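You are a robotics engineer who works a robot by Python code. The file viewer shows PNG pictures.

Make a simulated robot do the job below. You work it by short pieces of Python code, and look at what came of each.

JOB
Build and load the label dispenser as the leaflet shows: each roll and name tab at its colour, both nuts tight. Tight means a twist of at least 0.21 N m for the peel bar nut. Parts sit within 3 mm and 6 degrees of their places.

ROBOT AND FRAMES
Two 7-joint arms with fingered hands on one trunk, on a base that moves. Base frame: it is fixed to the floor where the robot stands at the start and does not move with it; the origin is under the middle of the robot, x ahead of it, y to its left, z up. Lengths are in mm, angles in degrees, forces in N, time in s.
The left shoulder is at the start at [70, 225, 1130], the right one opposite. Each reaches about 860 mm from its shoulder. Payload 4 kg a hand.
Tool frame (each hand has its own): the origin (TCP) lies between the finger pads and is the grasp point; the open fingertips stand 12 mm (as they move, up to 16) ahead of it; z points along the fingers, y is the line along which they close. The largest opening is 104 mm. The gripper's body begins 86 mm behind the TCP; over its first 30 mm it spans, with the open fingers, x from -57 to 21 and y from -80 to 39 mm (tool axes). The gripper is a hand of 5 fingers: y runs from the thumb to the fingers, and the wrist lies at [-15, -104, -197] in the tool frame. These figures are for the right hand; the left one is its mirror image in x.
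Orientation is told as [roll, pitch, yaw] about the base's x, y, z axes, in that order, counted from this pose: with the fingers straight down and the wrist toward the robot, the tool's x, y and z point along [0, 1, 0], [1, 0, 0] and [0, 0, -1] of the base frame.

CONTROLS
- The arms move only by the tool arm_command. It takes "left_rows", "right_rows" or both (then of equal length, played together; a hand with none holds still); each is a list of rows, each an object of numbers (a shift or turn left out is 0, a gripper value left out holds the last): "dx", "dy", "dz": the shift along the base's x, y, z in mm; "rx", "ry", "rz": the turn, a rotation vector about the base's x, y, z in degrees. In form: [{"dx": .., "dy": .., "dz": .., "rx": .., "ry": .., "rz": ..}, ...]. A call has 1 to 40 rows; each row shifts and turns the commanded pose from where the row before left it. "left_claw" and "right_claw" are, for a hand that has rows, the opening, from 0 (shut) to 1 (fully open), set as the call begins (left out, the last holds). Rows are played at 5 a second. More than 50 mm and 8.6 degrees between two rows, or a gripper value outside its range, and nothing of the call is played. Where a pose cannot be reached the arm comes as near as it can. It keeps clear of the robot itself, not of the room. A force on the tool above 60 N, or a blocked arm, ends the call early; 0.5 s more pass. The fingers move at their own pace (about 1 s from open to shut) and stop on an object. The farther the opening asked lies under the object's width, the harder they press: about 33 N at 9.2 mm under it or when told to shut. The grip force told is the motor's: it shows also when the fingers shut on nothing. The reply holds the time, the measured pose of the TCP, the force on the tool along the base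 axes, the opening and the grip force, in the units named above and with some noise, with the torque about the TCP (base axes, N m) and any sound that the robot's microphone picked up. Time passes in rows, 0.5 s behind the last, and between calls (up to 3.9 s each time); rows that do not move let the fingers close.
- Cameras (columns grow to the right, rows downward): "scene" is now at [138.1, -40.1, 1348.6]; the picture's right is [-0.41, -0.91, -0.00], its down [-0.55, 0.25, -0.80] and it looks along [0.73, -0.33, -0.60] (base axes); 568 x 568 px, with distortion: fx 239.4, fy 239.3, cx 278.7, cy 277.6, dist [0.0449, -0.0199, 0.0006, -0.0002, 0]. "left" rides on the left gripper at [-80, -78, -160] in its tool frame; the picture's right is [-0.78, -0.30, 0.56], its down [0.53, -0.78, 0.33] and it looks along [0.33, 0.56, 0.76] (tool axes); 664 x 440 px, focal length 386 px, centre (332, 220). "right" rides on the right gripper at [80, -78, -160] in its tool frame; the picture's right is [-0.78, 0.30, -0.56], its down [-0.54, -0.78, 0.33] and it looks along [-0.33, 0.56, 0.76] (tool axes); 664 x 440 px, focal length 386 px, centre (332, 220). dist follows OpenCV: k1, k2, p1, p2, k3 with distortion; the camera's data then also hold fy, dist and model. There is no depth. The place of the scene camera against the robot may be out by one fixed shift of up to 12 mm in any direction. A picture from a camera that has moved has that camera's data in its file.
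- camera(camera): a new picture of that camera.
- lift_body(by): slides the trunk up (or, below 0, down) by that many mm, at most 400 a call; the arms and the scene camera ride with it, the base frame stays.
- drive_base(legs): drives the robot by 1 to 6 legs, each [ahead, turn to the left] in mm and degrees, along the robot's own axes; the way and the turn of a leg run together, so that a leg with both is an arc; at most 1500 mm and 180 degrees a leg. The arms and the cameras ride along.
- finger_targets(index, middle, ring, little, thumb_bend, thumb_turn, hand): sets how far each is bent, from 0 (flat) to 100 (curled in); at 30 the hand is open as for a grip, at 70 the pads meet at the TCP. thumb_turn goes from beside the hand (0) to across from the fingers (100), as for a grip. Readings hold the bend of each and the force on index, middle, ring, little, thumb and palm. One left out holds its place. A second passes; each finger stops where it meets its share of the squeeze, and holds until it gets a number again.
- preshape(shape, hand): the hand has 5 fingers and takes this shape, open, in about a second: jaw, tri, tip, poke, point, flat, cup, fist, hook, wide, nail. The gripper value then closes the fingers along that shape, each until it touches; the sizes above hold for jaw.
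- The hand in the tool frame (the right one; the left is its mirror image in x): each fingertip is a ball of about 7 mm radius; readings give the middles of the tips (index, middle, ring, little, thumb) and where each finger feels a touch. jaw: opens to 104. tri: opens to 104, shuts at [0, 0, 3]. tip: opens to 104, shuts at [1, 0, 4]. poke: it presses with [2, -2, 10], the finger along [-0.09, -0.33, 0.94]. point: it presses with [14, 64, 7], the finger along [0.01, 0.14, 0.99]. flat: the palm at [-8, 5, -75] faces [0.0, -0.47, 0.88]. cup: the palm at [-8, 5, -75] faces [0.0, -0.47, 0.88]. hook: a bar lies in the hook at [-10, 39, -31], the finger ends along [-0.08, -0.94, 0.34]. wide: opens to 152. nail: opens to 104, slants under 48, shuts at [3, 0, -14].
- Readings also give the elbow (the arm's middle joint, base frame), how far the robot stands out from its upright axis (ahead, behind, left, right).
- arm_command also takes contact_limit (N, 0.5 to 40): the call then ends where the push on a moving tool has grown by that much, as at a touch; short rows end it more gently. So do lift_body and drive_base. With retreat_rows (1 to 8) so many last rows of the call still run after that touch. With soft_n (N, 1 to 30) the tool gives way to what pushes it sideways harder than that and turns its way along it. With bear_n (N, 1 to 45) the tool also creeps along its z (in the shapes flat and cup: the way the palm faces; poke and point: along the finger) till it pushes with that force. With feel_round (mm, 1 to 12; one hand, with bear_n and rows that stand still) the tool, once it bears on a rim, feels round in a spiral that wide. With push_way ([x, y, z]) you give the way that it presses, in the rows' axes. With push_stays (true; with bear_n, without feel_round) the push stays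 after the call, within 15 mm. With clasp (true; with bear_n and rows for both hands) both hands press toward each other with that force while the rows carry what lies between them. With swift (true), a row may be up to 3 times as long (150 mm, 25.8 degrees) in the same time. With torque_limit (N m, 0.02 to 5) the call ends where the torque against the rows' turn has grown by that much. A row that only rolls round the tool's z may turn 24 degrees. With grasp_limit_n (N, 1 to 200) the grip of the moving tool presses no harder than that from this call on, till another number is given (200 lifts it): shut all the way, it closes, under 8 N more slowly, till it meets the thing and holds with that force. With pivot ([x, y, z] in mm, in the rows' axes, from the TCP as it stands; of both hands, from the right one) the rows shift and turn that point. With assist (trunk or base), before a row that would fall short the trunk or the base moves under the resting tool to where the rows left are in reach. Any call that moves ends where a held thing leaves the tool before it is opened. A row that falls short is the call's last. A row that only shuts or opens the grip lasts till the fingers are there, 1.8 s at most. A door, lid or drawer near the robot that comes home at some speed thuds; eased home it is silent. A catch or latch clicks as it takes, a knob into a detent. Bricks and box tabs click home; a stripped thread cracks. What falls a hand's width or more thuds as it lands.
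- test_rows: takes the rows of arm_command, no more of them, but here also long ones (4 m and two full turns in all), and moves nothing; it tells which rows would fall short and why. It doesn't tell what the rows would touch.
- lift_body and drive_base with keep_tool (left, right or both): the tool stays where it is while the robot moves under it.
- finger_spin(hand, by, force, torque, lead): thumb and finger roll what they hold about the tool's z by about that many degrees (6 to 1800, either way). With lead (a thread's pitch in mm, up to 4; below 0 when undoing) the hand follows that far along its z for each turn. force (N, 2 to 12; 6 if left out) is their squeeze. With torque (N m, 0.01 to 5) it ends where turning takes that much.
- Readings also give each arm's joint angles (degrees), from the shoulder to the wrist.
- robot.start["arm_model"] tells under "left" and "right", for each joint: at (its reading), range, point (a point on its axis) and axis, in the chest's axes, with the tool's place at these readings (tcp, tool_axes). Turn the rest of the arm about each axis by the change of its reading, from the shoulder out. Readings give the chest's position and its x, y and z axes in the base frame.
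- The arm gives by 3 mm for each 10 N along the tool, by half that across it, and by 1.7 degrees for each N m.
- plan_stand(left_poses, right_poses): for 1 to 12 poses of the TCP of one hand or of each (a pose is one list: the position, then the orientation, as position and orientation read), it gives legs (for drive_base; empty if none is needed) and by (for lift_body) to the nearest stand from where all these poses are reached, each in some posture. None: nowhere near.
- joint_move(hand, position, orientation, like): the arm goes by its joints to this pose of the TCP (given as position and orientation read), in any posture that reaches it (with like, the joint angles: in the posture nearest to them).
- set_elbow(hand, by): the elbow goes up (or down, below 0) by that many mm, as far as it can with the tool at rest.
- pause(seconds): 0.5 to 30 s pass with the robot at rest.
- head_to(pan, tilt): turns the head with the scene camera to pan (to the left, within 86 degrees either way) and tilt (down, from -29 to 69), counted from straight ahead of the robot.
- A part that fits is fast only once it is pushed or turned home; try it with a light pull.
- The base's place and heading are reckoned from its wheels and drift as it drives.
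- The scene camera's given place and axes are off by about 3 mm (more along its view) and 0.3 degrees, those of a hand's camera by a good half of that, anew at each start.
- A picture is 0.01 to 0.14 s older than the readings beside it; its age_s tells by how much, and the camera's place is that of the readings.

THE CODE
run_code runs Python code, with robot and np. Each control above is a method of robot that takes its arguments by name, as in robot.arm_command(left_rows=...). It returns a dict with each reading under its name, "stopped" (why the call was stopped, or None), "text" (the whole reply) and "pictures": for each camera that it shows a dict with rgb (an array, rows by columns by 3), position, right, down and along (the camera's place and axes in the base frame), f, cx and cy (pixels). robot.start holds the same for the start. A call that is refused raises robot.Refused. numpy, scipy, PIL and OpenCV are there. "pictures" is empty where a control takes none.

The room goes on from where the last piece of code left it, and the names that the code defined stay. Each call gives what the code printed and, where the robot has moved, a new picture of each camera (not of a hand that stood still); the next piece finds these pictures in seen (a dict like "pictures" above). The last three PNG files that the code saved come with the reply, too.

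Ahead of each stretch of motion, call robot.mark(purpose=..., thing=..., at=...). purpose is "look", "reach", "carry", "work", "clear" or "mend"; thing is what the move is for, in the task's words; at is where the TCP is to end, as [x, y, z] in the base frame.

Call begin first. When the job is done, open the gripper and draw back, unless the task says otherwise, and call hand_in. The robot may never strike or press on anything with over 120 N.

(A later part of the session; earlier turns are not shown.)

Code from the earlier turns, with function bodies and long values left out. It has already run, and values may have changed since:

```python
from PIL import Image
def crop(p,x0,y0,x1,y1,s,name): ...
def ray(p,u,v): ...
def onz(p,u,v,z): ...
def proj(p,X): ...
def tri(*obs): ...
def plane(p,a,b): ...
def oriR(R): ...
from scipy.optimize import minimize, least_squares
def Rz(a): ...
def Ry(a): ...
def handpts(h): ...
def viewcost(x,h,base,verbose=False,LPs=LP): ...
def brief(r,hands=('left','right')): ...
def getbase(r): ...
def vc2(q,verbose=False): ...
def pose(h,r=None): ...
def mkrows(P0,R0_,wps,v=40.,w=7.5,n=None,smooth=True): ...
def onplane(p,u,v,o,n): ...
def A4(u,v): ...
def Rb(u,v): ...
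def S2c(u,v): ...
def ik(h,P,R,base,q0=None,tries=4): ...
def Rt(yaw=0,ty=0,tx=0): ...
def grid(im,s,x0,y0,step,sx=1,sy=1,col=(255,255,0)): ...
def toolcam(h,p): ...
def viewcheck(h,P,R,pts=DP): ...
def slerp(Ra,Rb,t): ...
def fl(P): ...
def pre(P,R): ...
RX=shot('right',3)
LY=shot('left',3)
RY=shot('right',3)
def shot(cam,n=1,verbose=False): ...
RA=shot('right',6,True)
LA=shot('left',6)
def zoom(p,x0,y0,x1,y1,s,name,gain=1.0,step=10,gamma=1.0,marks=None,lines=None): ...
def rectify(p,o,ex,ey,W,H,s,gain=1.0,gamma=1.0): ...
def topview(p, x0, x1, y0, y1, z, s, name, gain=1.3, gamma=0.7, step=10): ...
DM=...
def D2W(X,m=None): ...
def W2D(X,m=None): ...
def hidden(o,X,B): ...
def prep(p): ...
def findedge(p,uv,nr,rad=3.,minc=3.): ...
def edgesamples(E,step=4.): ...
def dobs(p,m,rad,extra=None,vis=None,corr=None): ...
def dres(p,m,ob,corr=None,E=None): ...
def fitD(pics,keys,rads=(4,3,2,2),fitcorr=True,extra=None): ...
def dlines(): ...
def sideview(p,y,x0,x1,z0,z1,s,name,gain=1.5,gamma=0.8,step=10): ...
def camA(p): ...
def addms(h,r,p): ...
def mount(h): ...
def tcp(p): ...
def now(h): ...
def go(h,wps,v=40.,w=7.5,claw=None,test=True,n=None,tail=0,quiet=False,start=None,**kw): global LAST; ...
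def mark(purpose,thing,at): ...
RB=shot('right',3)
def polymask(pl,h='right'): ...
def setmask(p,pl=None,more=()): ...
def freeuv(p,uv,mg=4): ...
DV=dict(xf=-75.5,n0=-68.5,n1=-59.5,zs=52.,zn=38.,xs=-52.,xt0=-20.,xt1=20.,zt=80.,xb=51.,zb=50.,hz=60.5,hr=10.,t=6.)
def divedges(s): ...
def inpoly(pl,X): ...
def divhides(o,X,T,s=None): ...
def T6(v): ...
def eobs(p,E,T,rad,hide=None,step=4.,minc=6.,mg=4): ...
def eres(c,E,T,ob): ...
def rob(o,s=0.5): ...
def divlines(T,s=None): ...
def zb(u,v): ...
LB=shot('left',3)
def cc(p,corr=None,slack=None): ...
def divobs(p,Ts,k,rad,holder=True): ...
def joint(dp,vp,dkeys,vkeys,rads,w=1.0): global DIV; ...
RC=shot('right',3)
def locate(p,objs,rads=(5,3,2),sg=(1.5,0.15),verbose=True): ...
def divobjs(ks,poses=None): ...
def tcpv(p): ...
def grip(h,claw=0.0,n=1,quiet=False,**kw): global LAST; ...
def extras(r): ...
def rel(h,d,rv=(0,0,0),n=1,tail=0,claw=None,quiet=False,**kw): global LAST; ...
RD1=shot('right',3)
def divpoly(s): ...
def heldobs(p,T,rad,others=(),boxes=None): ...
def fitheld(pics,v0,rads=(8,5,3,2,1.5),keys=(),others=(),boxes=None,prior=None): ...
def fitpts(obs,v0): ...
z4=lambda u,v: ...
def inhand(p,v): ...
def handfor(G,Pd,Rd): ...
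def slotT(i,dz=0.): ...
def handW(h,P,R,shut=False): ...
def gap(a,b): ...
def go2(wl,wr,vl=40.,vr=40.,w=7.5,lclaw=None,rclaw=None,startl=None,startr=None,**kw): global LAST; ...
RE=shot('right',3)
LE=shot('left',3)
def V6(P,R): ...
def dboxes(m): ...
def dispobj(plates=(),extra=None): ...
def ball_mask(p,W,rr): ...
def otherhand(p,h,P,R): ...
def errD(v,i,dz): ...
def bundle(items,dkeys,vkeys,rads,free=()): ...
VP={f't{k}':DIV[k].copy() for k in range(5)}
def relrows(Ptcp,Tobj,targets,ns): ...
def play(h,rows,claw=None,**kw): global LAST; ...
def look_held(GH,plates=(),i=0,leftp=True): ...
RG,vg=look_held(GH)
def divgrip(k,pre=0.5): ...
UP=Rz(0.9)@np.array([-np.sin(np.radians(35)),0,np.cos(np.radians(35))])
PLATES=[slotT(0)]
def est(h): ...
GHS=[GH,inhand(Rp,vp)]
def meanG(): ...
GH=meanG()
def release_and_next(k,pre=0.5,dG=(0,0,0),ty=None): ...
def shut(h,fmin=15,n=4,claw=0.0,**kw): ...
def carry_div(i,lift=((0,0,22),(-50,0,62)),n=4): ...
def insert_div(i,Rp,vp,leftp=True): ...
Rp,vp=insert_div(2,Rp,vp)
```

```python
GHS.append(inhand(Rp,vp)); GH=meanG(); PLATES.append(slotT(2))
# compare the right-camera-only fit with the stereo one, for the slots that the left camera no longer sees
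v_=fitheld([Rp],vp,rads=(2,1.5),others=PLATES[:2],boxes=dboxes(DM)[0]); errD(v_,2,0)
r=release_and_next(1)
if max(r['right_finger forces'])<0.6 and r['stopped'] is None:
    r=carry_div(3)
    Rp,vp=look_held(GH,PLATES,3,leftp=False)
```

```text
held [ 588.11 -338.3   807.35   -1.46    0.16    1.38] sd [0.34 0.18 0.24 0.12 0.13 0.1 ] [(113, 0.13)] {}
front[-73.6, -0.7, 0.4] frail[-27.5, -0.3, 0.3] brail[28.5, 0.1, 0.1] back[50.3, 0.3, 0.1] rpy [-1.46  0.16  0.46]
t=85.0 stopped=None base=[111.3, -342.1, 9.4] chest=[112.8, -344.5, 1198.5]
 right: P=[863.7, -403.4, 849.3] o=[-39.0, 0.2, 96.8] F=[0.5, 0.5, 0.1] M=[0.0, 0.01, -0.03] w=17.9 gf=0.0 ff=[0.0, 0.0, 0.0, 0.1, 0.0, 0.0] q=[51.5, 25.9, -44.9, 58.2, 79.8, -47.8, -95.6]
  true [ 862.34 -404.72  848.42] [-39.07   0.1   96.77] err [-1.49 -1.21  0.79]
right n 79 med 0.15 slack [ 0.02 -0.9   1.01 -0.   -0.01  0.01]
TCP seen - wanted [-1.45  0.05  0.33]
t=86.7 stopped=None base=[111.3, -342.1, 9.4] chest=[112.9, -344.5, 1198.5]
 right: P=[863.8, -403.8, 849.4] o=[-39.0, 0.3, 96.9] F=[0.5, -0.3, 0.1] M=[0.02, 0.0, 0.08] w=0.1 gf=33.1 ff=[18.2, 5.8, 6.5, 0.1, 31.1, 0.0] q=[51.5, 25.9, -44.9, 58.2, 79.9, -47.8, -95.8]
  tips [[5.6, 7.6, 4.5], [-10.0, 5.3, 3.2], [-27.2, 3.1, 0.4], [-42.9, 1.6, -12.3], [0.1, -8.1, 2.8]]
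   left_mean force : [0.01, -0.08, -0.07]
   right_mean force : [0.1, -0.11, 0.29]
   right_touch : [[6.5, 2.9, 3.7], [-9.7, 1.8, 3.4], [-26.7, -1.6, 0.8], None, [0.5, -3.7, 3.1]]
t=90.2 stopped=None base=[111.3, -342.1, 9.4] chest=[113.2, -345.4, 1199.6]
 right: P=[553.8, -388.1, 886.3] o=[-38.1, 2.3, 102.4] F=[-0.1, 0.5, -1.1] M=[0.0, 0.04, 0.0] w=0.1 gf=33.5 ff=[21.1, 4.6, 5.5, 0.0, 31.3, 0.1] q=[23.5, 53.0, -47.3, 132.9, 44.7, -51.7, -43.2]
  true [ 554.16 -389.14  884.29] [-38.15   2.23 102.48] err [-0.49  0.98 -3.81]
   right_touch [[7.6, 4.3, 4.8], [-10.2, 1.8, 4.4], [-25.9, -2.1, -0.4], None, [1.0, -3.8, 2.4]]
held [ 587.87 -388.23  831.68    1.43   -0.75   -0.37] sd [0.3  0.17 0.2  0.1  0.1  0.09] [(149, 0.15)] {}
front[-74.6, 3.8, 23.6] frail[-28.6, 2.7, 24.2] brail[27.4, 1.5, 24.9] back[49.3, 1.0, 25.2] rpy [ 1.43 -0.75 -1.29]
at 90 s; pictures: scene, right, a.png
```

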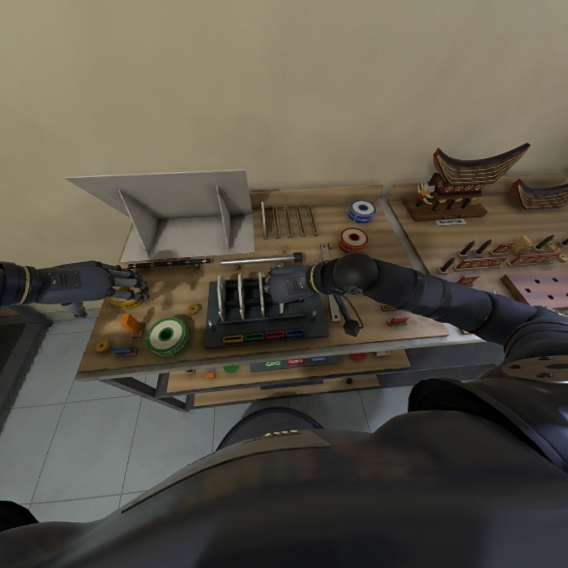

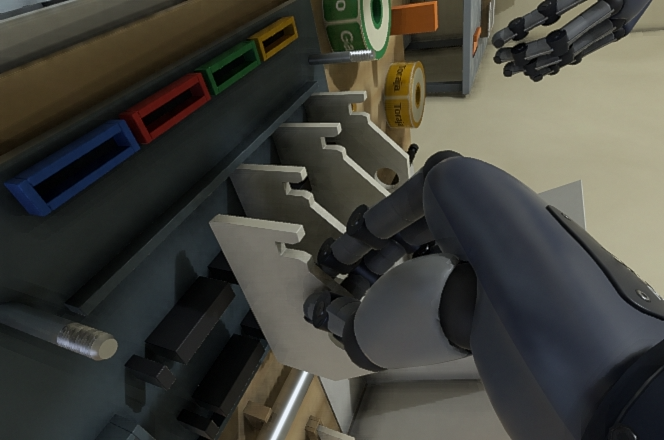

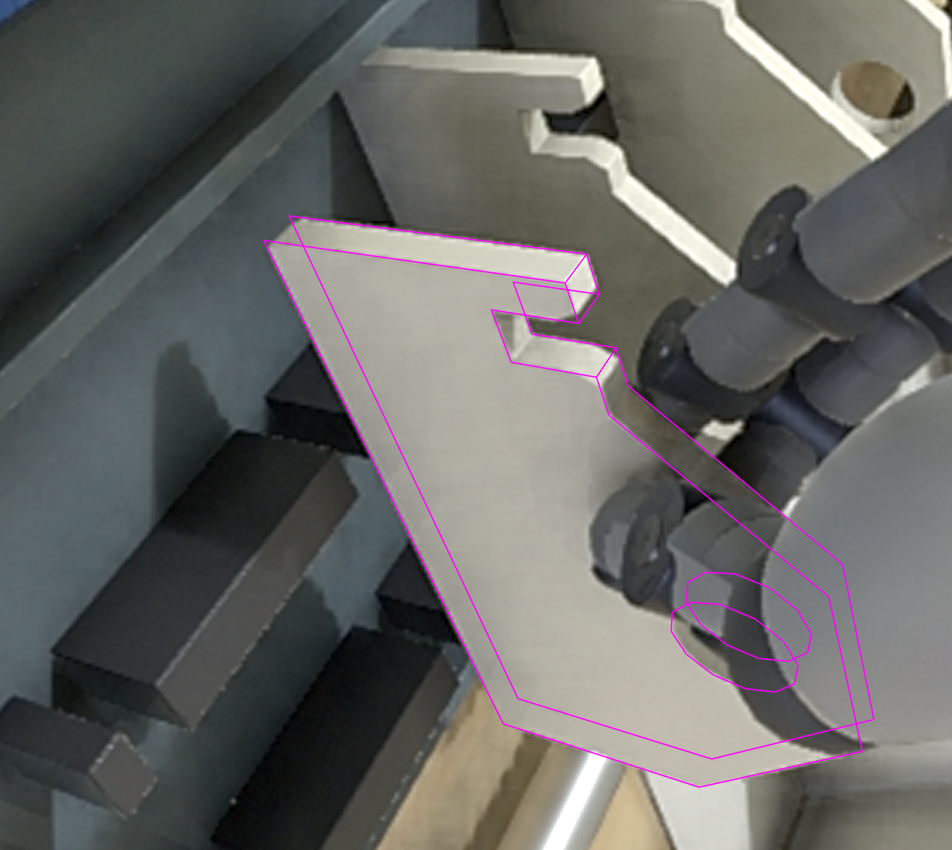

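```python
Rp,vp=insert_div(3,Rp,vp,leftp=False)
```

```text
t=92.5 stopped=None base=[111.3, -342.1, 9.4] chest=[112.1, -345.4, 1199.2]
 right: P=[556.8, -390.0, 863.4] o=[-37.3, 3.4, 104.0] F=[-0.1, -0.1, 5.0] M=[0.03, 0.04, -0.03] w=0.1 gf=33.5 ff=[23.8, 5.0, 5.6, 0.0, 34.9, 0.0] q=[22.9, 52.7, -49.4, 129.5, 45.5, -49.3, -47.0]
   right_touch : [[7.1, 3.9, 3.5], [-11.1, 0.7, 3.0], [-27.1, -1.8, -2.0], None, [-0.9, -3.2, 2.9]]
held [ 590.49 -389.17  806.47   -0.34   -0.18    1.29] sd [0.84 0.66 0.42 0.25 0.22 0.21] [(94, 0.12)] {}
front[-72.0, 0.7, -0.9] frail[-26.0, 0.9, -0.7] brail[30.0, 1.3, -0.6] back[51.9, 1.5, -0.5] rpy [-0.34 -0.18  0.37]
at 93 s; pictures: scene, right, a.png
```

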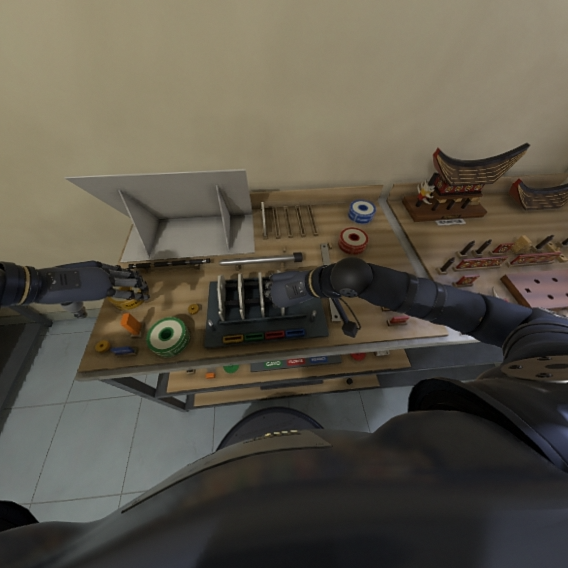

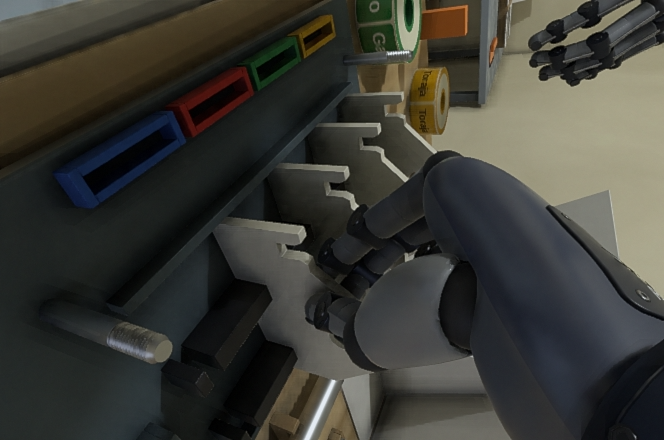

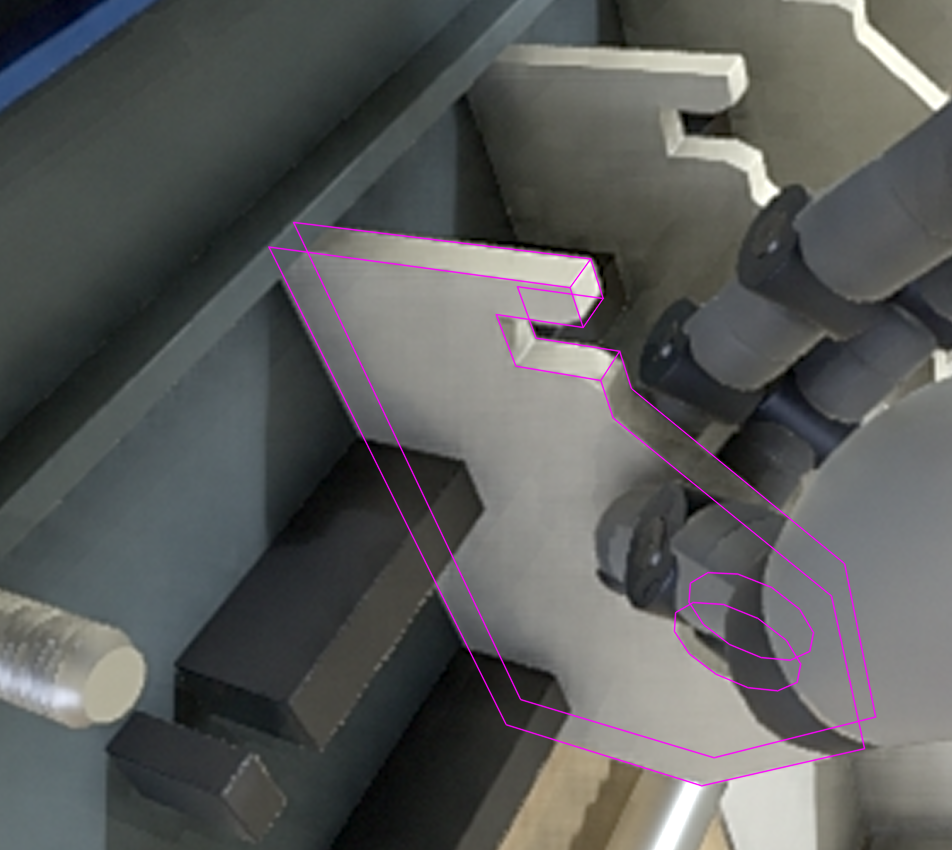

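```python
PLATES.append(slotT(3))
cRA,cRY,cRB,cRC=cc(RA),cc(RY),cc(RB),cc(RC)
print('top corner',tri((cRA,540,52.5),(cRY,409,143)), tri((cRA,540,52.5),(cc(Rp),610,190)))
Tc=tri((cRA,540,52.5),(cRY,409,143),(cc(Rp),610,190))[0]
o,n=plane(cRB,(387,141),(664,13))
for uv in ((540,52.5),(460,154)):
    oo,d=ray(cRA,*uv); print(oo+d*((o-oo)@n)/(d@n))
Bc=tri((cRB,387,141),(cRC,412,137))[0]
print(onplane(cRB,387,141,[0,-319,0],np.array([0,1.,0])),onplane(cRB,560,62,[0,-319,0],np.array([0,1.,0])),onplane(cRA,460,154,[0,-319,0],np.array([0,1.,0])))
```

```text
top corner (array([ 801.34, -323.17, 1058.85]), [0.2, 0.2]) (array([ 577.45, -388.9 , 1045.48]), [104.2, 104.2])
[ 816.02 -313.08 1053.88]
[ 898.68 -313.06  903.32]
[ 915.79 -319.    865.1 ] [ 839.35 -319.   1005.85] [ 887.98 -319.    910.28]
at 93 s; pictures: none, as the robot has not moved
```

```python
def fingermodel(h,open_mm):
    s=1 if h=='right' else -1; a=open_mm/2+7.5; f=open_mm/104
    L=[]
    for x,xk,zt,zp,zk,yk in ((6,12,4,-27,-68,32),(-11,-7,4,-26,-68,33),(-27,-25,0,-30,-70,29),(-42,-43,-13,-42,-75,23)):
        tip=np.array([x,a,zt]); pip=np.array([(x+xk)/2,yk-1+22*f+2,zp]); mcp=np.array([xk,yk,zk]); dip=np.array([x,a+9-7*f,zt-11])
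        L+=[(*tip,7.5),(*dip,8),(*(dip+pip)/2,8),(*pip,9),(*(pip+mcp)/2,9),(*mcp,11)]
    t0=np.array([0,-a-1,3]); t1=np.array([2,-a-9+12*f,-18]); t2=np.array([6,-25-22*f,-50])
    L+=[(*t0,8),(*t1,9),(*(t1+t2)/2,10),(*t2,13),(5,-22-10*f,-68,20),(-35,10,-90,22),(0,15,-88,22),(-38,-25,-108,20),(2,-28,-110,22),(-15,-50,-125,36),(-15,-72,-155,45),(-15,-104,-197,55),(80,-78,-160,8),(88,-92,-178,26)]
    A=np.array(L,float); A[:,0]*=s; return A
def panelclear(W,rr):
    t=np.array([800,1058.]); b=np.array([950,793.]); e=b-t; w=W[:,[0,2]]-t; s=np.clip(w@e/(e@e),0,1)
    d2=np.linalg.norm(w-s[:,None]*e,axis=1)-2; dy=np.maximum(-322.5-W[:,1],0)
    return (np.hypot(np.maximum(d2,0),dy)-rr).min()
FM=fingermodel('right',18)
for tilt,dg in ((0,(0,0,0)),(-9,(-2,0,-2))):
  for pre in (0.5,0.2):
    G,Rg=divgrip(0,pre); G=G+dg; Rg=Ry(tilt)@Rg
    print(tilt,pre,[round(panelclear(FM[:,:3]@Rg.T+G+d,FM[:,3]),1) for d in (UP*70+[-25,0,5],UP*32,[0,0,0],[0,0,16],[-25,-4,30],[-60,-10,50])])
```

```text
0 0.5 [np.float64(31.7), np.float64(10.8), np.float64(8.2), np.float64(2.2), np.float64(16.2), np.float64(36.8)]
0 0.2 [np.float64(30.9), np.float64(10.2), np.float64(7.4), np.float64(1.8), np.float64(15.5), np.float64(36.3)]
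-9 0.5 [np.float64(38.3), np.float64(17.8), np.float64(15.0), np.float64(8.5), np.float64(23.0), np.float64(44.1)]
-9 0.2 [np.float64(38.1), np.float64(17.2), np.float64(14.5), np.float64(8.3), np.float64(22.5), np.float64(43.5)]
at 93 s; pictures: none, as the robot has not moved
```

```python
r=release_and_next(0,0.5,dG=np.array([-1,0,-2.5]),ty=Ry(-9))
Lp=shot('left',2); Sp=shot('scene',3); crop(Sp,225,165,335,255,9,'a.png')
```

```text
t=98.1 stopped=None base=[111.3, -342.1, 9.4] chest=[113.3, -343.5, 1199.4]
 right: P=[862.1, -358.8, 845.6] o=[-47.9, 1.3, 96.4] F=[-0.2, 0.2, 0.0] M=[-0.01, -0.03, 0.01] w=18.0 gf=0.1 ff=[0.1, 0.0, 0.0, 0.1, 0.0, 0.1] q=[49.3, 24.5, -49.9, 63.5, 72.3, -36.0, -90.8]
  true [ 860.99 -360.16  844.47] [-48.04   1.3   96.31] err [-1.   -0.47 -0.75]
right n 43 med 0.2 slack [ 0.56 -0.59 -0.24  0.01  0.02  0.01]
TCP seen - wanted [-1.56  0.01 -0.24]
at 98 s; pictures: scene, right, a.png
```

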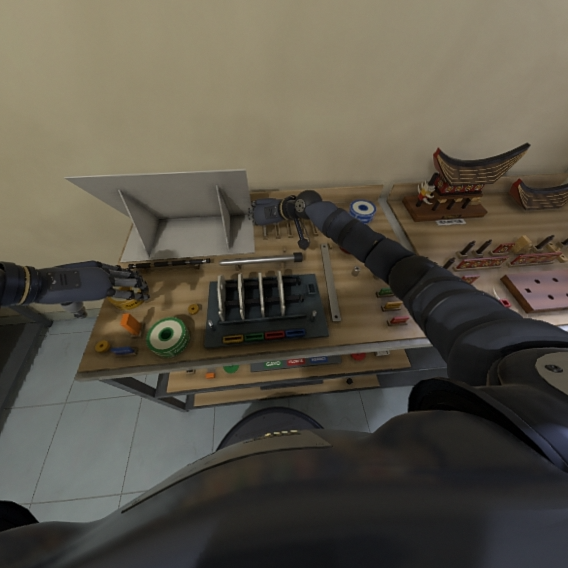

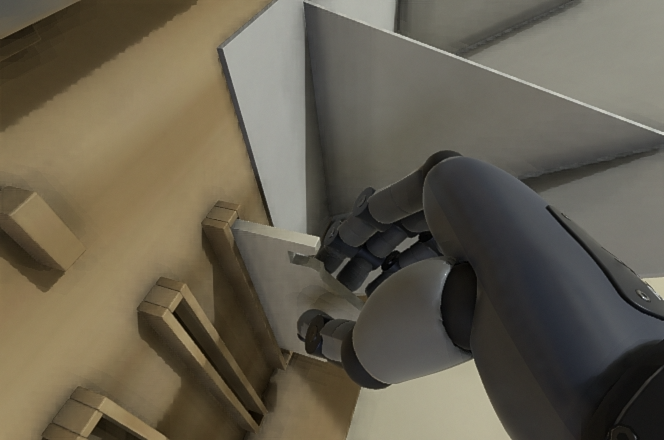

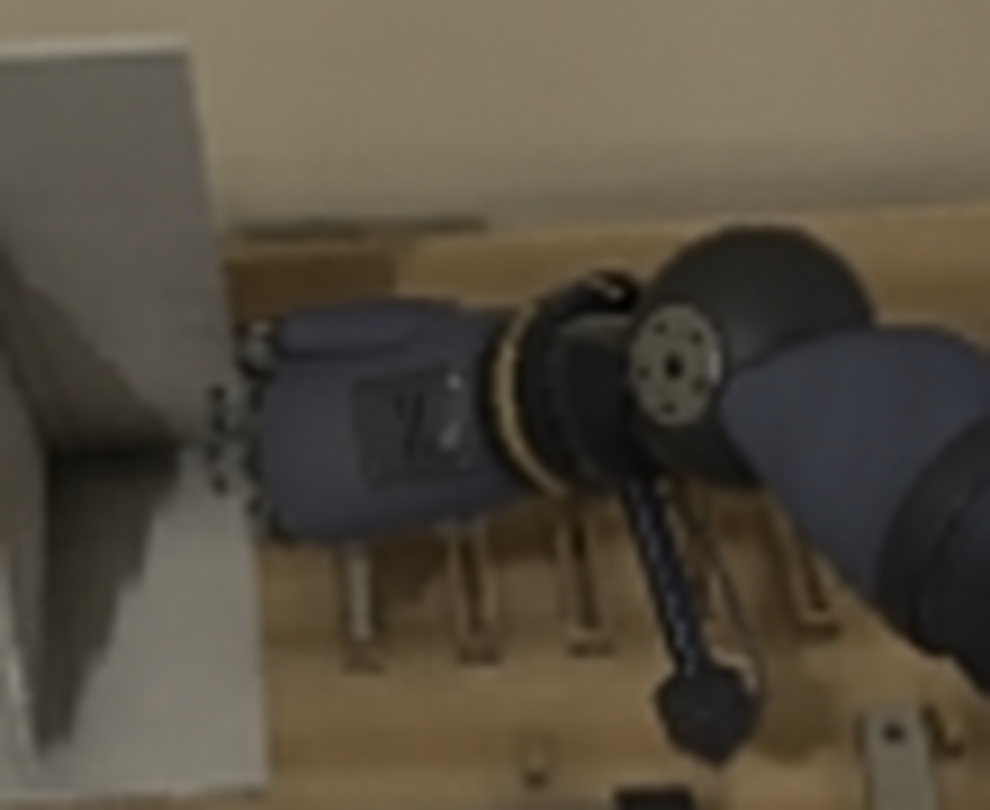

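```python
G0,Rg0=divgrip(0,0.5); Rpl=Rz(0.88)
tw=GH[1]@(Rg0.T@Rpl).T
Rn=tw@(Ry(-9)@Rg0).T@Rpl; G5h=(-Rn@np.array([-35.5,-0.3,51.8]),Rn)
shut('right',24,4)
P0,R0_=est('right'); Ph,Rh=handfor(G5h,*slotT(4,DM['rh']+9)); print(Ph,oriR(Rh))
mark('carry','divider',handfor(G5h,*slotT(4))[0])
wps=[(P0+[0,0,18],R0_),(P0+[-25,-4,31],R0_),(P0+[-70,-25,55],slerp(R0_,Rh,0.3)),((705,-435,922),Rh),(Ph+[0,0,25],Rh),(Ph,Rh)]
r=go('right',wps,v=[9,16,30,45,45,12],start=(P0,R0_),tail=1)
Rp,vp=look_held(G5h,PLATES,4,leftp=False)
```

```text
t=99.6 stopped=None base=[111.3, -342.1, 9.4] chest=[113.2, -343.7, 1199.4]
 right: P=[861.1, -359.1, 845.7] o=[-47.9, 1.4, 96.4] F=[-0.3, -2.1, 0.9] M=[-0.05, -0.04, 0.1] w=0.0 gf=32.4 ff=[17.6, 7.0, 6.0, 0.1, 31.5, 0.1] q=[49.3, 24.6, -49.9, 63.5, 72.3, -36.0, -90.9]
  tips [[6.0, 7.3, 5.1], [-10.7, 6.5, 2.5], [-28.2, 4.2, 0.5], [-42.8, 3.5, -11.4], [0.6, -7.7, 3.2]]
   left_mean force : [-0.02, 0.0, 0.12]
   right_mean force : [0.06, -0.09, 0.24]
   right_touch : [[7.5, 2.9, 4.3], [-9.2, 2.0, 2.6], [-27.7, 0.3, 1.1], None, [-0.1, -3.5, 3.3]]
[ 553.75 -443.34  889.44] [-47.19   4.43 102.17]
t=103.4 stopped=None base=[111.3, -342.1, 9.4] chest=[113.2, -343.5, 1199.4]
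 right: P=[553.8, -443.2, 889.0] o=[-47.1, 4.3, 102.0] F=[0.7, 0.0, -0.4] M=[0.01, 0.03, -0.01] w=0.0 gf=33.1 ff=[21.8, 5.7, 4.9, 0.1, 32.7, 0.0] q=[12.1, 66.3, -42.2, 136.7, 37.5, -36.5, -44.5]
  true [ 553.07 -444.31  888.37] [-47.12   4.23 102.01] err [-0.68 -0.97 -1.06]
   right_touch [[7.2, 3.9, 4.7], [-8.8, -0.8, 2.9], [-25.9, -2.7, -0.1], None, [0.5, -2.9, 3.0]]
held [ 588.14 -442.91  836.62    2.17    0.03   -0.73] sd [0.31 0.18 0.17 0.1  0.09 0.09] [(147, 0.12)] {}
front[-75.2, 1.7, 29.5] frail[-29.2, 0.4, 29.5] brail[26.8, -1.2, 29.5] back[48.7, -1.8, 29.5] rpy [ 2.17  0.03 -1.64]
at 103 s; pictures: scene, right, a.png
```

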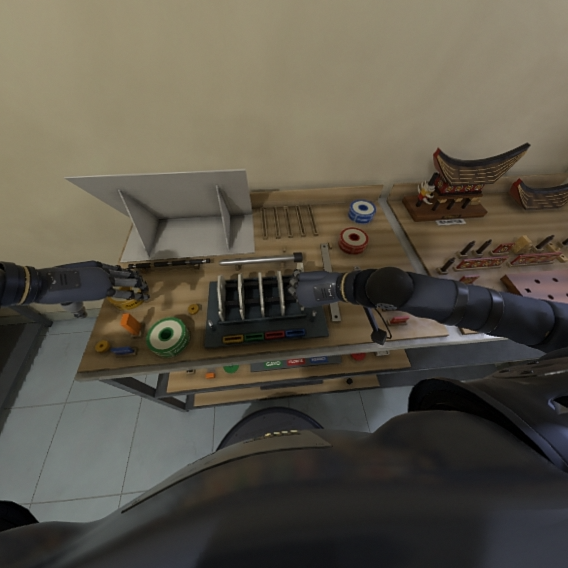

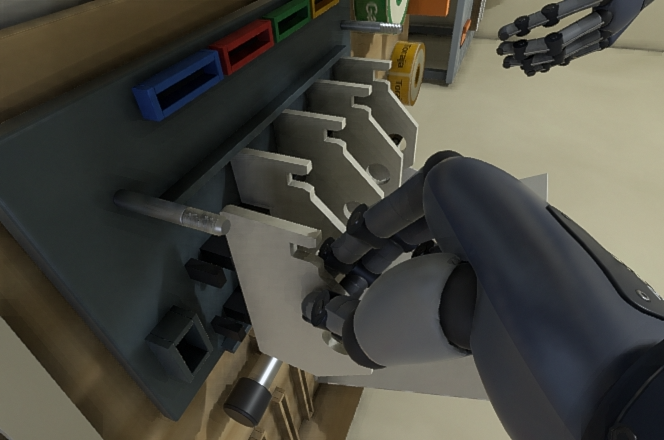

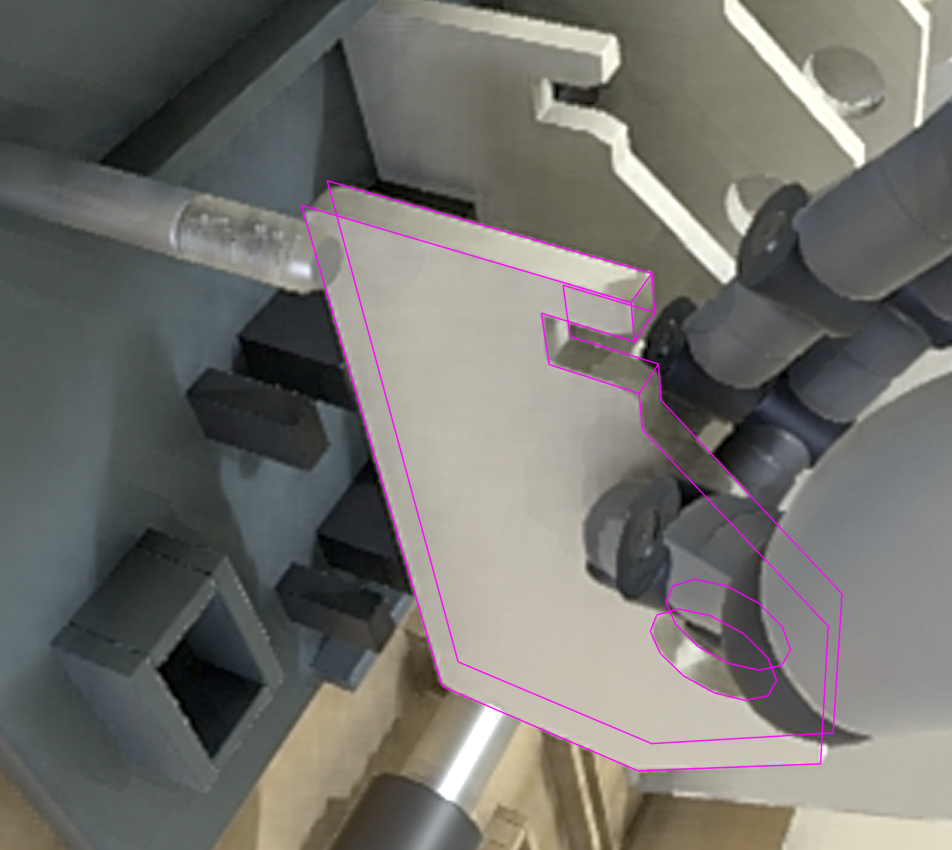

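```python
RP5=Rp; VP['h5']=vp.copy()
Rp,vp=insert_div(4,Rp,vp,leftp=False)
```

```text
t=105.0 stopped=stopped in row 6 (right hand): the force on the tool changed by as much as was asked; the commanded pose now lies on the row's line, as far along as the tool got base=[111.3, -342.1, 9.4] chest=[113.4, -343.6, 1199.3]
 right: P=[555.6, -440.4, 880.2] o=[-47.0, 6.2, 103.9] F=[-0.1, -0.7, -0.5] M=[0.02, -0.02, -0.01] w=0.0 gf=33.2 ff=[22.3, 5.7, 5.4, 0.0, 33.3, 0.0] q=[14.0, 65.4, -44.4, 135.3, 39.0, -37.3, -48.2]
   right_touch : [[7.3, 4.2, 3.6], [-10.5, 0.4, 3.4], [-26.6, -3.3, -0.3], None, [0.1, -3.7, 2.4]]
   stopped in row 6 (right hand) : the force on the tool changed by as much as was asked; the commanded pose now lies on the row's line, as far along as the tool got
held [ 591.59 -441.96  828.84   -0.19   -1.23    2.17] sd [0.32 0.18 0.18 0.1  0.09 0.09] [(140, 0.11)] {}
front[-71.7, -1.1, 20.1] frail[-25.7, -0.1, 21.1] brail[30.3, 1.1, 22.3] back[52.1, 1.6, 22.8] rpy [-0.19 -1.23  1.25]
at 105 s; pictures: scene, right, a.png
```

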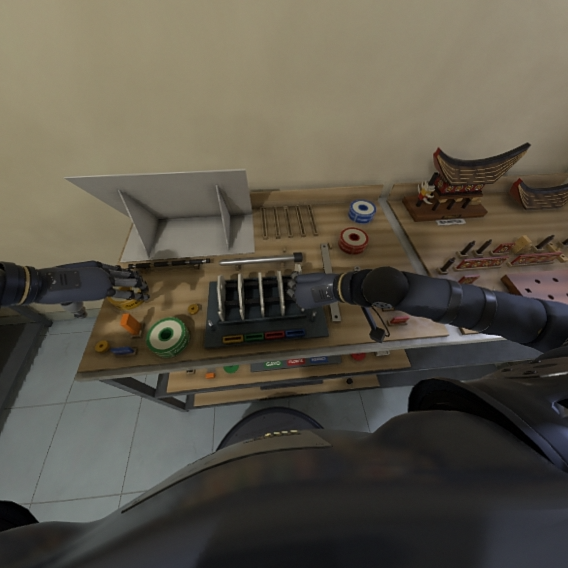

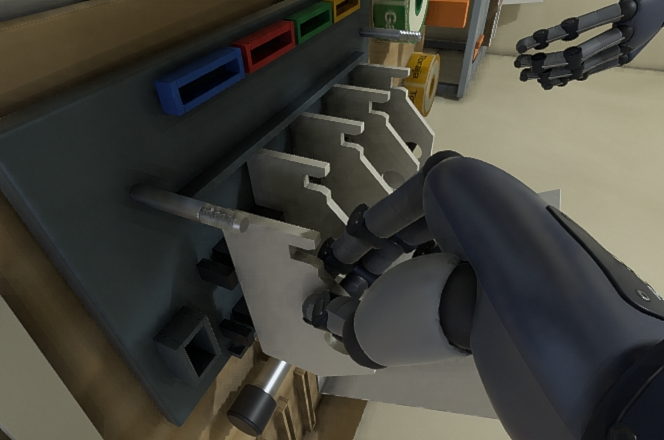

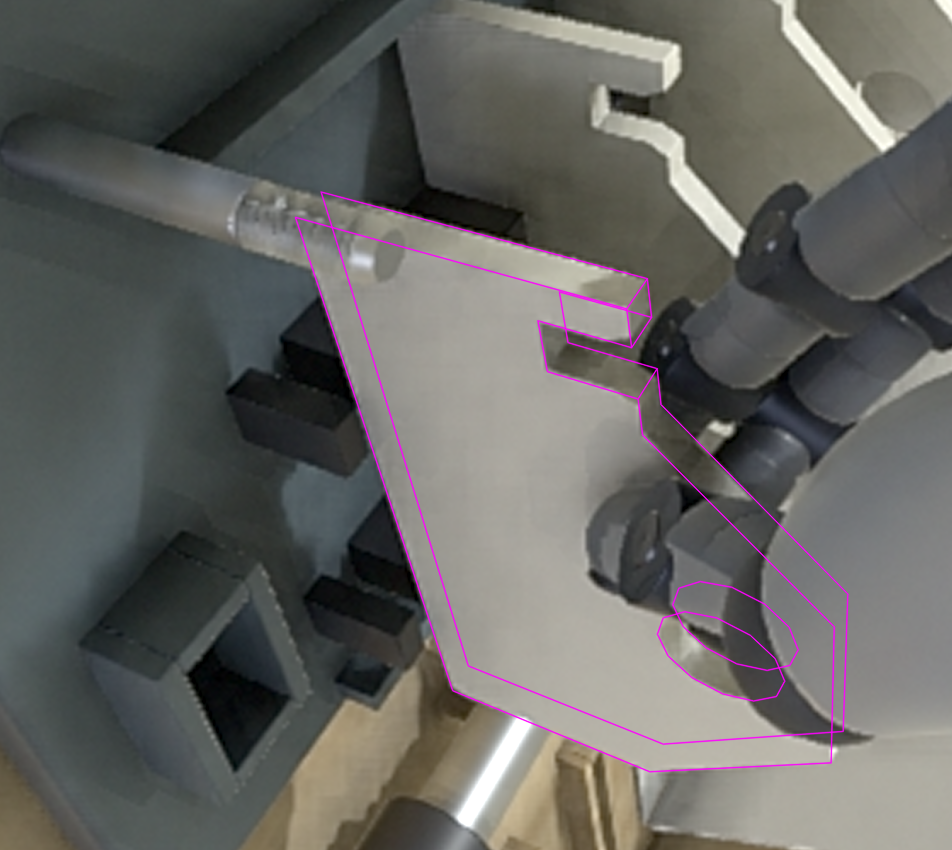

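```python
Rp,vp=insert_div(4,Rp,vp,leftp=False)
```

```text
t=107.1 stopped=None base=[111.3, -342.1, 9.4] chest=[112.9, -343.6, 1199.5]
 right: P=[553.3, -440.3, 860.0] o=[-45.8, 5.8, 102.7] F=[-1.0, -0.8, 3.5] M=[-0.03, -0.02, -0.01] w=0.0 gf=33.5 ff=[22.2, 5.6, 5.6, 0.0, 33.8, 0.0] q=[12.1, 63.4, -45.1, 133.1, 36.3, -36.6, -47.2]
   right_touch : [[7.1, 4.4, 4.7], [-10.2, -0.7, 3.4], [-26.5, -3.3, 0.6], None, [-0.1, -3.8, 2.9]]
held [ 589.2  -442.04  807.34   -0.17    0.06    0.85] sd [0.37 0.2  0.21 0.12 0.11 0.1 ] [(116, 0.14)] {}
front[-74.2, 0.5, 0.3] frail[-28.1, 0.5, 0.2] brail[27.9, 0.4, 0.2] back[49.8, 0.4, 0.2] rpy [-0.17  0.06 -0.06]
at 107 s; pictures: scene, right, a.png
```

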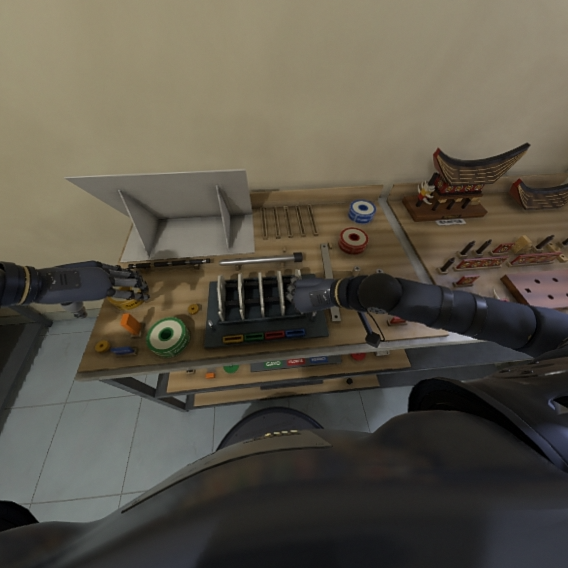

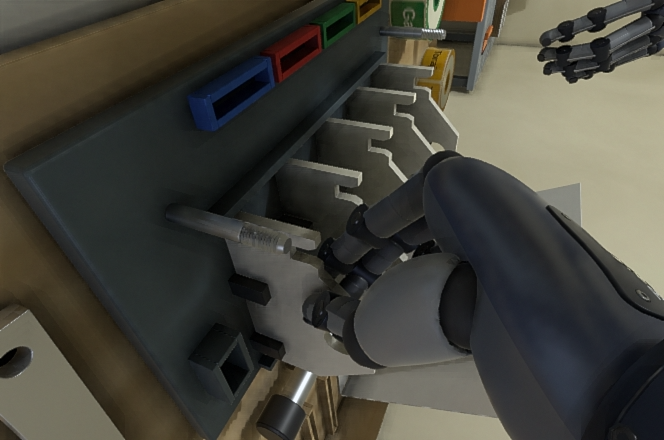

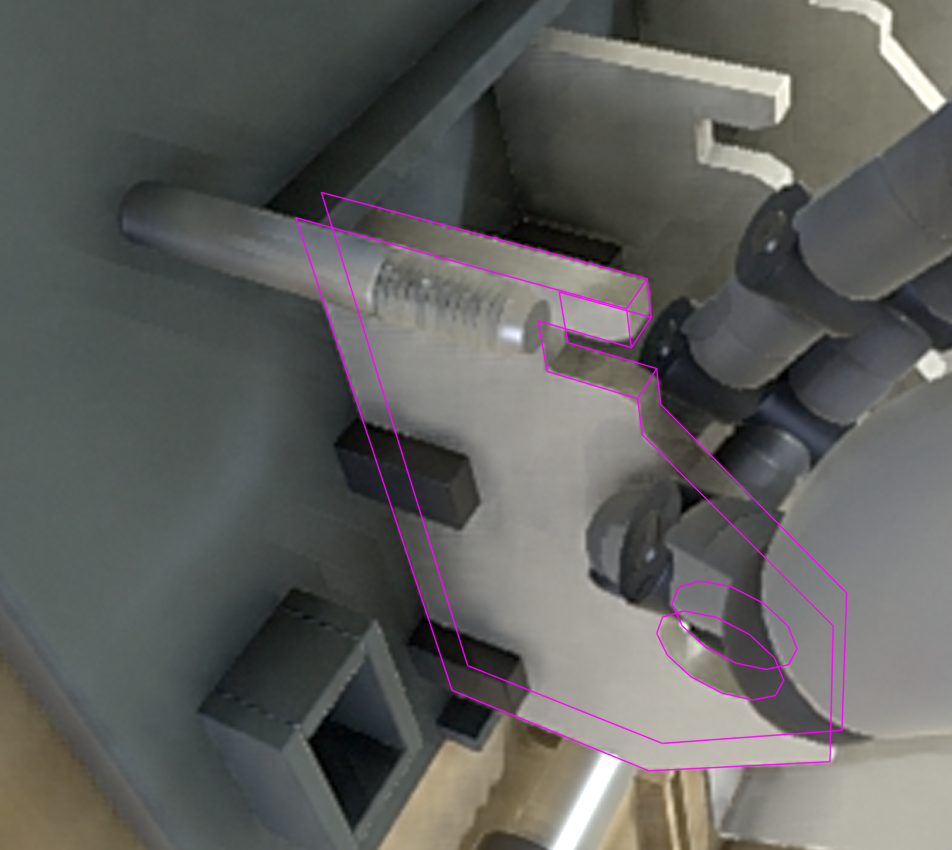

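```python
PLATES.append(slotT(4)); RP6=Rp
def circ(r,z,n=36):
    a=np.linspace(0,2*np.pi,n+1); k=1/np.cos(np.pi/n)**0.667; c=np.c_[r*k*np.cos(a),r*k*np.sin(a),np.full(n+1,z)]
    return [(c[i],c[i+1]) for i in range(n)]
def revedges(cyls,circles,olocal,n=36):
    """cyls: (r0,z0,r1,z1) side lines; circles: (r,z)"""
    E=[]
    for r,z in circles: E+=circ(r,z,n)
    d=np.hypot(olocal[0],olocal[1]); a0=np.arctan2(olocal[1],olocal[0])
    for r0,z0,r1,z1 in cyls:
        b=np.arccos(min(max(r0,r1)/d,0.999))
        for s in (-1,1):
            u=np.array([np.cos(a0+s*b),np.sin(a0+s*b),0]); E.append((u*r0+[0,0,z0],u*r1+[0,0,z1]))
    return np.array(E,float)
def cylhides(o,X,r,z0,z1):
    d=o-X; r=r-0.35; a=d[:,0]**2+d[:,1]**2; b=X[:,0]*d[:,0]+X[:,1]*d[:,1]; c=X[:,0]**2+X[:,1]**2-r*r
    disc=b*b-a*c; sq=np.sqrt(np.maximum(disc,0)); t0=(-b-sq)/a; t1=(-b+sq)/a
    with np.errstate(all='ignore'):
        ta=(z0+0.3-X[:,2])/d[:,2]; tb=(z1-0.3-X[:,2])/d[:,2]
    lo=np.maximum(np.maximum(t0,np.minimum(ta,tb)),0); hi=np.minimum(np.minimum(t1,np.maximum(ta,tb)),1)
    return (disc>0)&(hi>lo)
def edgesamples(E,step=4.):
    idx=[];tt=[]
    for i,(a,b) in enumerate(E):
        L=np.linalg.norm(b-a)
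        if L<6: idx.append(i); tt.append(0.5); continue
        n=max(1,int((L-2)/step))
        for t in (np.arange(n)+0.5)/n: idx.append(i); tt.append((1.5+t*(L-3))/L)
    return np.array(idx),np.array(tt)
def fitrev(pics,shape,v0,s0,freepose,freeshape=(),rads=(6,4,2.5,1.5),hide=None,minc=6.,n=36,quiet=False):
    """shape(s)->(cyls,circles); pose v=[x,y,z,rx,ry,rz], axis = local z"""
    v=np.array(v0,float); s=dict(s0); cs=[cc(p) for p in pics]; fp=list(freepose)
    for rad in rads:
        T=T6(v); cy,ci=shape(s); obs=[]
        for p,c in zip(pics,cs):
            ol=(c['position']-T[0])@T[1]
            def hd(o,Xw,X):
                h=np.zeros(len(X),bool)
                for r0,z0,r1,z1 in cy: h|=cylhides(ol,X,min(r0,r1),min(z0,z1),max(z0,z1))
                return h|hide(o,Xw) if hide else h
            obs.append(eobs(p,revedges(cy,ci,ol,n),T,rad,hd,step=3.,minc=minc,mg=2.5))
        x0=np.r_[v[fp],[s[k] for k in freeshape]]
        def un(x):
            vv=v.copy(); vv[fp]=x[:len(fp)]; ss=dict(s); ss.update(zip(freeshape,map(float,x[len(fp):]))); return vv,ss
        def res(x,parts=False):
            vv,ss=un(x); T=T6(vv); cy,ci=shape(ss)
            out=[eres(c,revedges(cy,ci,(c['position']-T[0])@T[1],n),T,ob) for c,ob in zip(cs,obs)]
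            if parts: return out
            return np.concatenate([rob(o,max(0.5,rad/4)) for o in out]+[(x-x0)*0.05])
        r=least_squares(res,x0,max_nfev=25); pr=res(r.x,True); v,s=un(r.x)
    sd=np.sqrt(np.diag(np.linalg.inv(r.jac.T@r.jac)))*0.5
    if not quiet: print(v,{k:round(s[k],2) for k in freeshape},'sd',sd,[(len(o),float(np.median(np.abs(o)).round(2)) if len(o) else 0) for o in pr])
    return v,s
def revlines(p,shape,v,s,n=36):
    T=T6(v); cy,ci=shape(s); return list(revedges(cy,ci,(cc(p)['position']-T[0])@T[1],n)@T[1].T+T[0])
def showrev(items,shape,s,size=330,name='a.png',rad=None,gain=1.4):
    ims=[]
    for p,v in items:
        L=revlines(p,shape,v,s); uv=proj(cc(p),np.vstack(L)); c=(uv.min(0)+uv.max(0))/2; w=max(uv.max(0)-uv.min(0))*0.62+4
        im=zoom(cc(p),c[0]-w,c[1]-w,c[0]+w+1,c[1]+w+1,size/(2*w),None,gain,0,0.8,lines=L); ims.append(im[:size,:size])
    while len(ims)%4 and len(ims)>4: ims.append(np.zeros_like(ims[0]))
    Image.fromarray(np.vstack([np.hstack(ims[i:i+4]) for i in range(0,len(ims),4)])).save(name)
def rollshape(s): return [(s['R'],-s['h']/2,s['R'],s['h']/2)],[(s['R'],s['h']/2),(s['R'],-s['h']/2),(s['ri'],s['h']/2),(s['rc'],s['h']/2),(s['rp'],s['h']/2),(s['ri'],-s['h']/2),(s['rc'],-s['h']/2),(s['rp'],-s['h']/2)]
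g=tri((cc(LA),492,276),(cc(RE),308,73)); print(g)
y_=tri((cc(RE),389,161),(cc(LY),468,437)); print(y_)
print(tri((cc(LY),325,29),(RX,276,62)),tri((cc(LY),274,47),(RX,339,60)))
print(np.linalg.norm(onz(cc(LA),431,281,g[0][2])-g[0]),np.linalg.norm(onz(cc(LA),441,281,g[0][2])-g[0]),np.linalg.norm(onz(cc(LA),466,277,g[0][2])-g[0]),np.linalg.norm(onz(cc(LA),473,277,g[0][2])-g[0]))
```

```text
(array([ 481.77, -101.67,  831.04]), [0.2, 0.2])
(array([613.52,  21.18, 833.09]), [3.8, 3.8])
(array([ 767.19, -657.15,  823.25]), [5.6, 5.6]) (array([ 916.36, -728.69,  826.08]), [1.9, 1.9])
45.74674471868079 37.52452351974851 18.198484765412765 13.174574745907414
at 107 s; pictures: none, as the robot has not moved
```

```python
RS=dict(R=45.,h=38.,ri=13.,rc=18.,rp=37.5)
vG,RS=fitrev([LA,LE,RE,RY,LY],rollshape,[481.8,-101.7,812,0,0,0],RS,[0,1,2],list(RS))
ROLL={'green':vG}
ROLL['yellow'],_=fitrev([RE,LE,LY,RY,RG],rollshape,[622,30,vG[2],0,0,0],RS,[0,1],rads=(14,10,6,4,2))
ROLL['red'],_=fitrev([LY,RB,LB,RC],rollshape,[765,-655,vG[2],0,0,0],RS,[0,1],rads=(10,6,4,2))
ROLL['blue'],_=fitrev([LY,LB,LE],rollshape,[912,-725,vG[2],0,0,0],RS,[0,1],rads=(6,4,2))
showrev([(LA,vG),(RE,vG),(RE,ROLL['yellow']),(LE,ROLL['yellow']),(LY,ROLL['red']),(RB,ROLL['red']),(LY,ROLL['blue']),(LB,ROLL['blue'])],rollshape,RS,400)
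```

```text
[ 482.69 -102.11  812.06    0.      0.      0.  ] {'R': 44.82, 'h': 35.42, 'ri': 12.79, 'rc': 17.82, 'rp': 37.2} sd [0.02 0.02 0.07 0.03 0.15 0.03 0.03 0.03] [(176, 0.2), (175, 0.13), (181, 0.19), (176, 0.18), (174, 0.12)]
[623.58  32.31 812.06   0.     0.     0.  ] {} sd [0.07 0.06] [(149, 0.25), (35, 0.27), (72, 0.23), (72, 0.35), (146, 0.78)]
[ 767.27 -657.03  812.06    0.      0.      0.  ] {} sd [0.23 0.1 ] [(100, 0.91), (5, 0.38), (18, 0.96), (3, 0.54)]
[ 909.91 -715.82  812.06    0.      0.      0.  ] {} sd [0.21 0.23] [(180, 0.57), (135, 0.39), (22, 0.25)]
at 107 s; pictures: a.png
```

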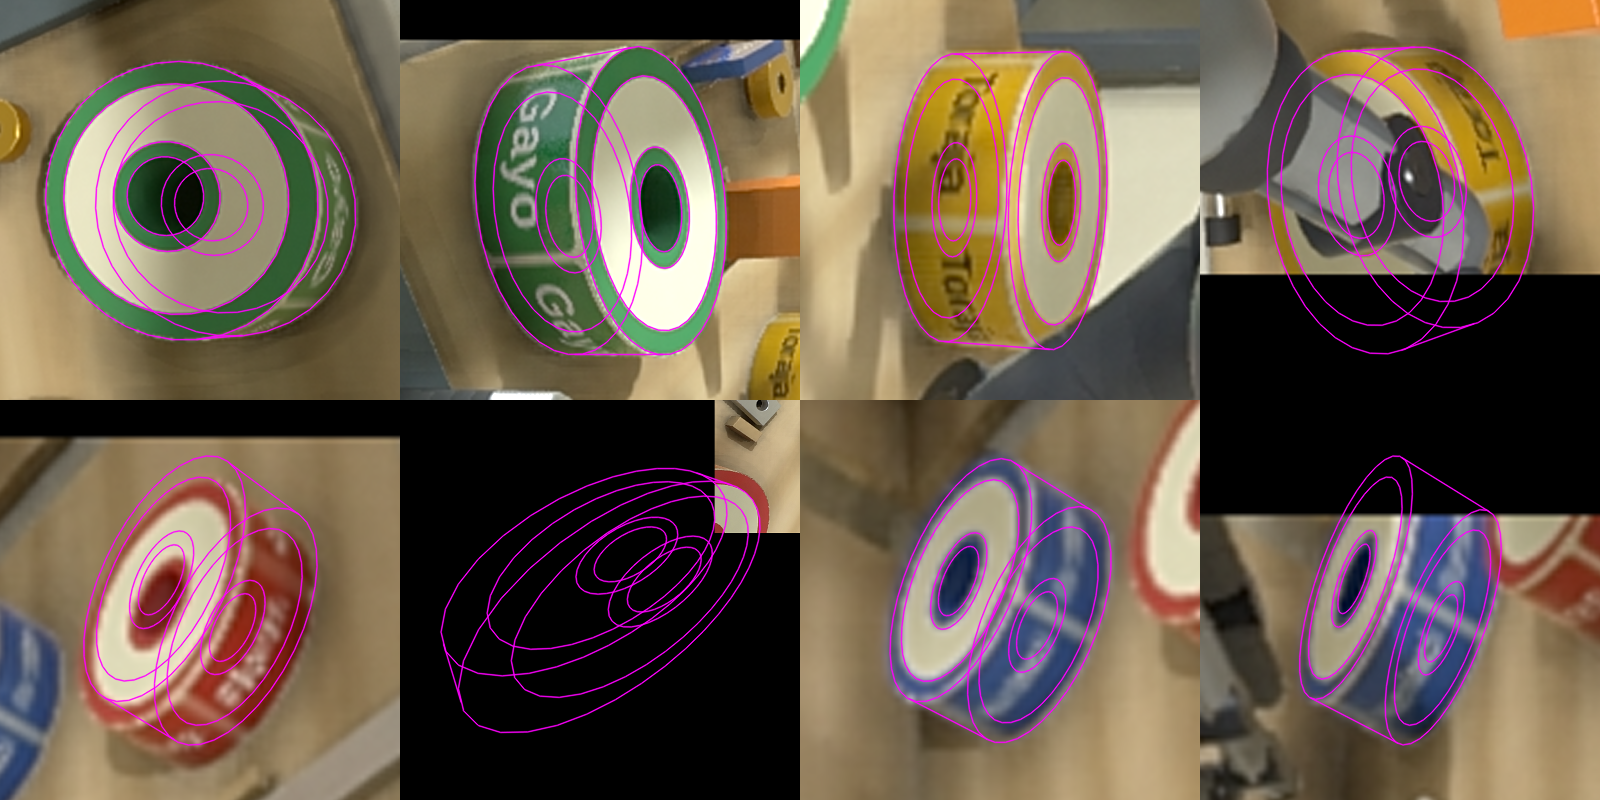

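```python
ROLL['red'],_=fitrev([LY,RB,LB,RC,RD1],rollshape,[760,-646,vG[2],0,0,0],RS,[0,1],rads=(6,4,2))
ROLL['blue'],_=fitrev([LY,LB,LE],rollshape,ROLL['blue']+[1,1,0,0,0,0],RS,[0,1],rads=(3,2))
a=zoom(cc(LE),390,290,620,440,5,None,1.3,10,0.9); Image.fromarray(a).save('a.png')
a=zoom(cc(RE),300,0,420,120,8,None,1.3,10,0.9); Image.fromarray(a).save('b.png')
a=zoom(cc(LY),510,360,664,440,7,None,1.3,10,0.9); Image.fromarray(a).save('c.png')
```

```text
[ 770.1  -649.61  812.06    0.      0.      0.  ] {} sd [0.08 0.03] [(161, 0.52), (25, 0.69), (36, 0.74), (15, 0.77), (7, 0.49)]
[ 910.09 -715.6   812.06    0.      0.      0.  ] {} sd [0.21 0.23] [(174, 0.54), (138, 0.36), (25, 0.31)]
at 107 s; pictures: a.png, b.png, c.png
```

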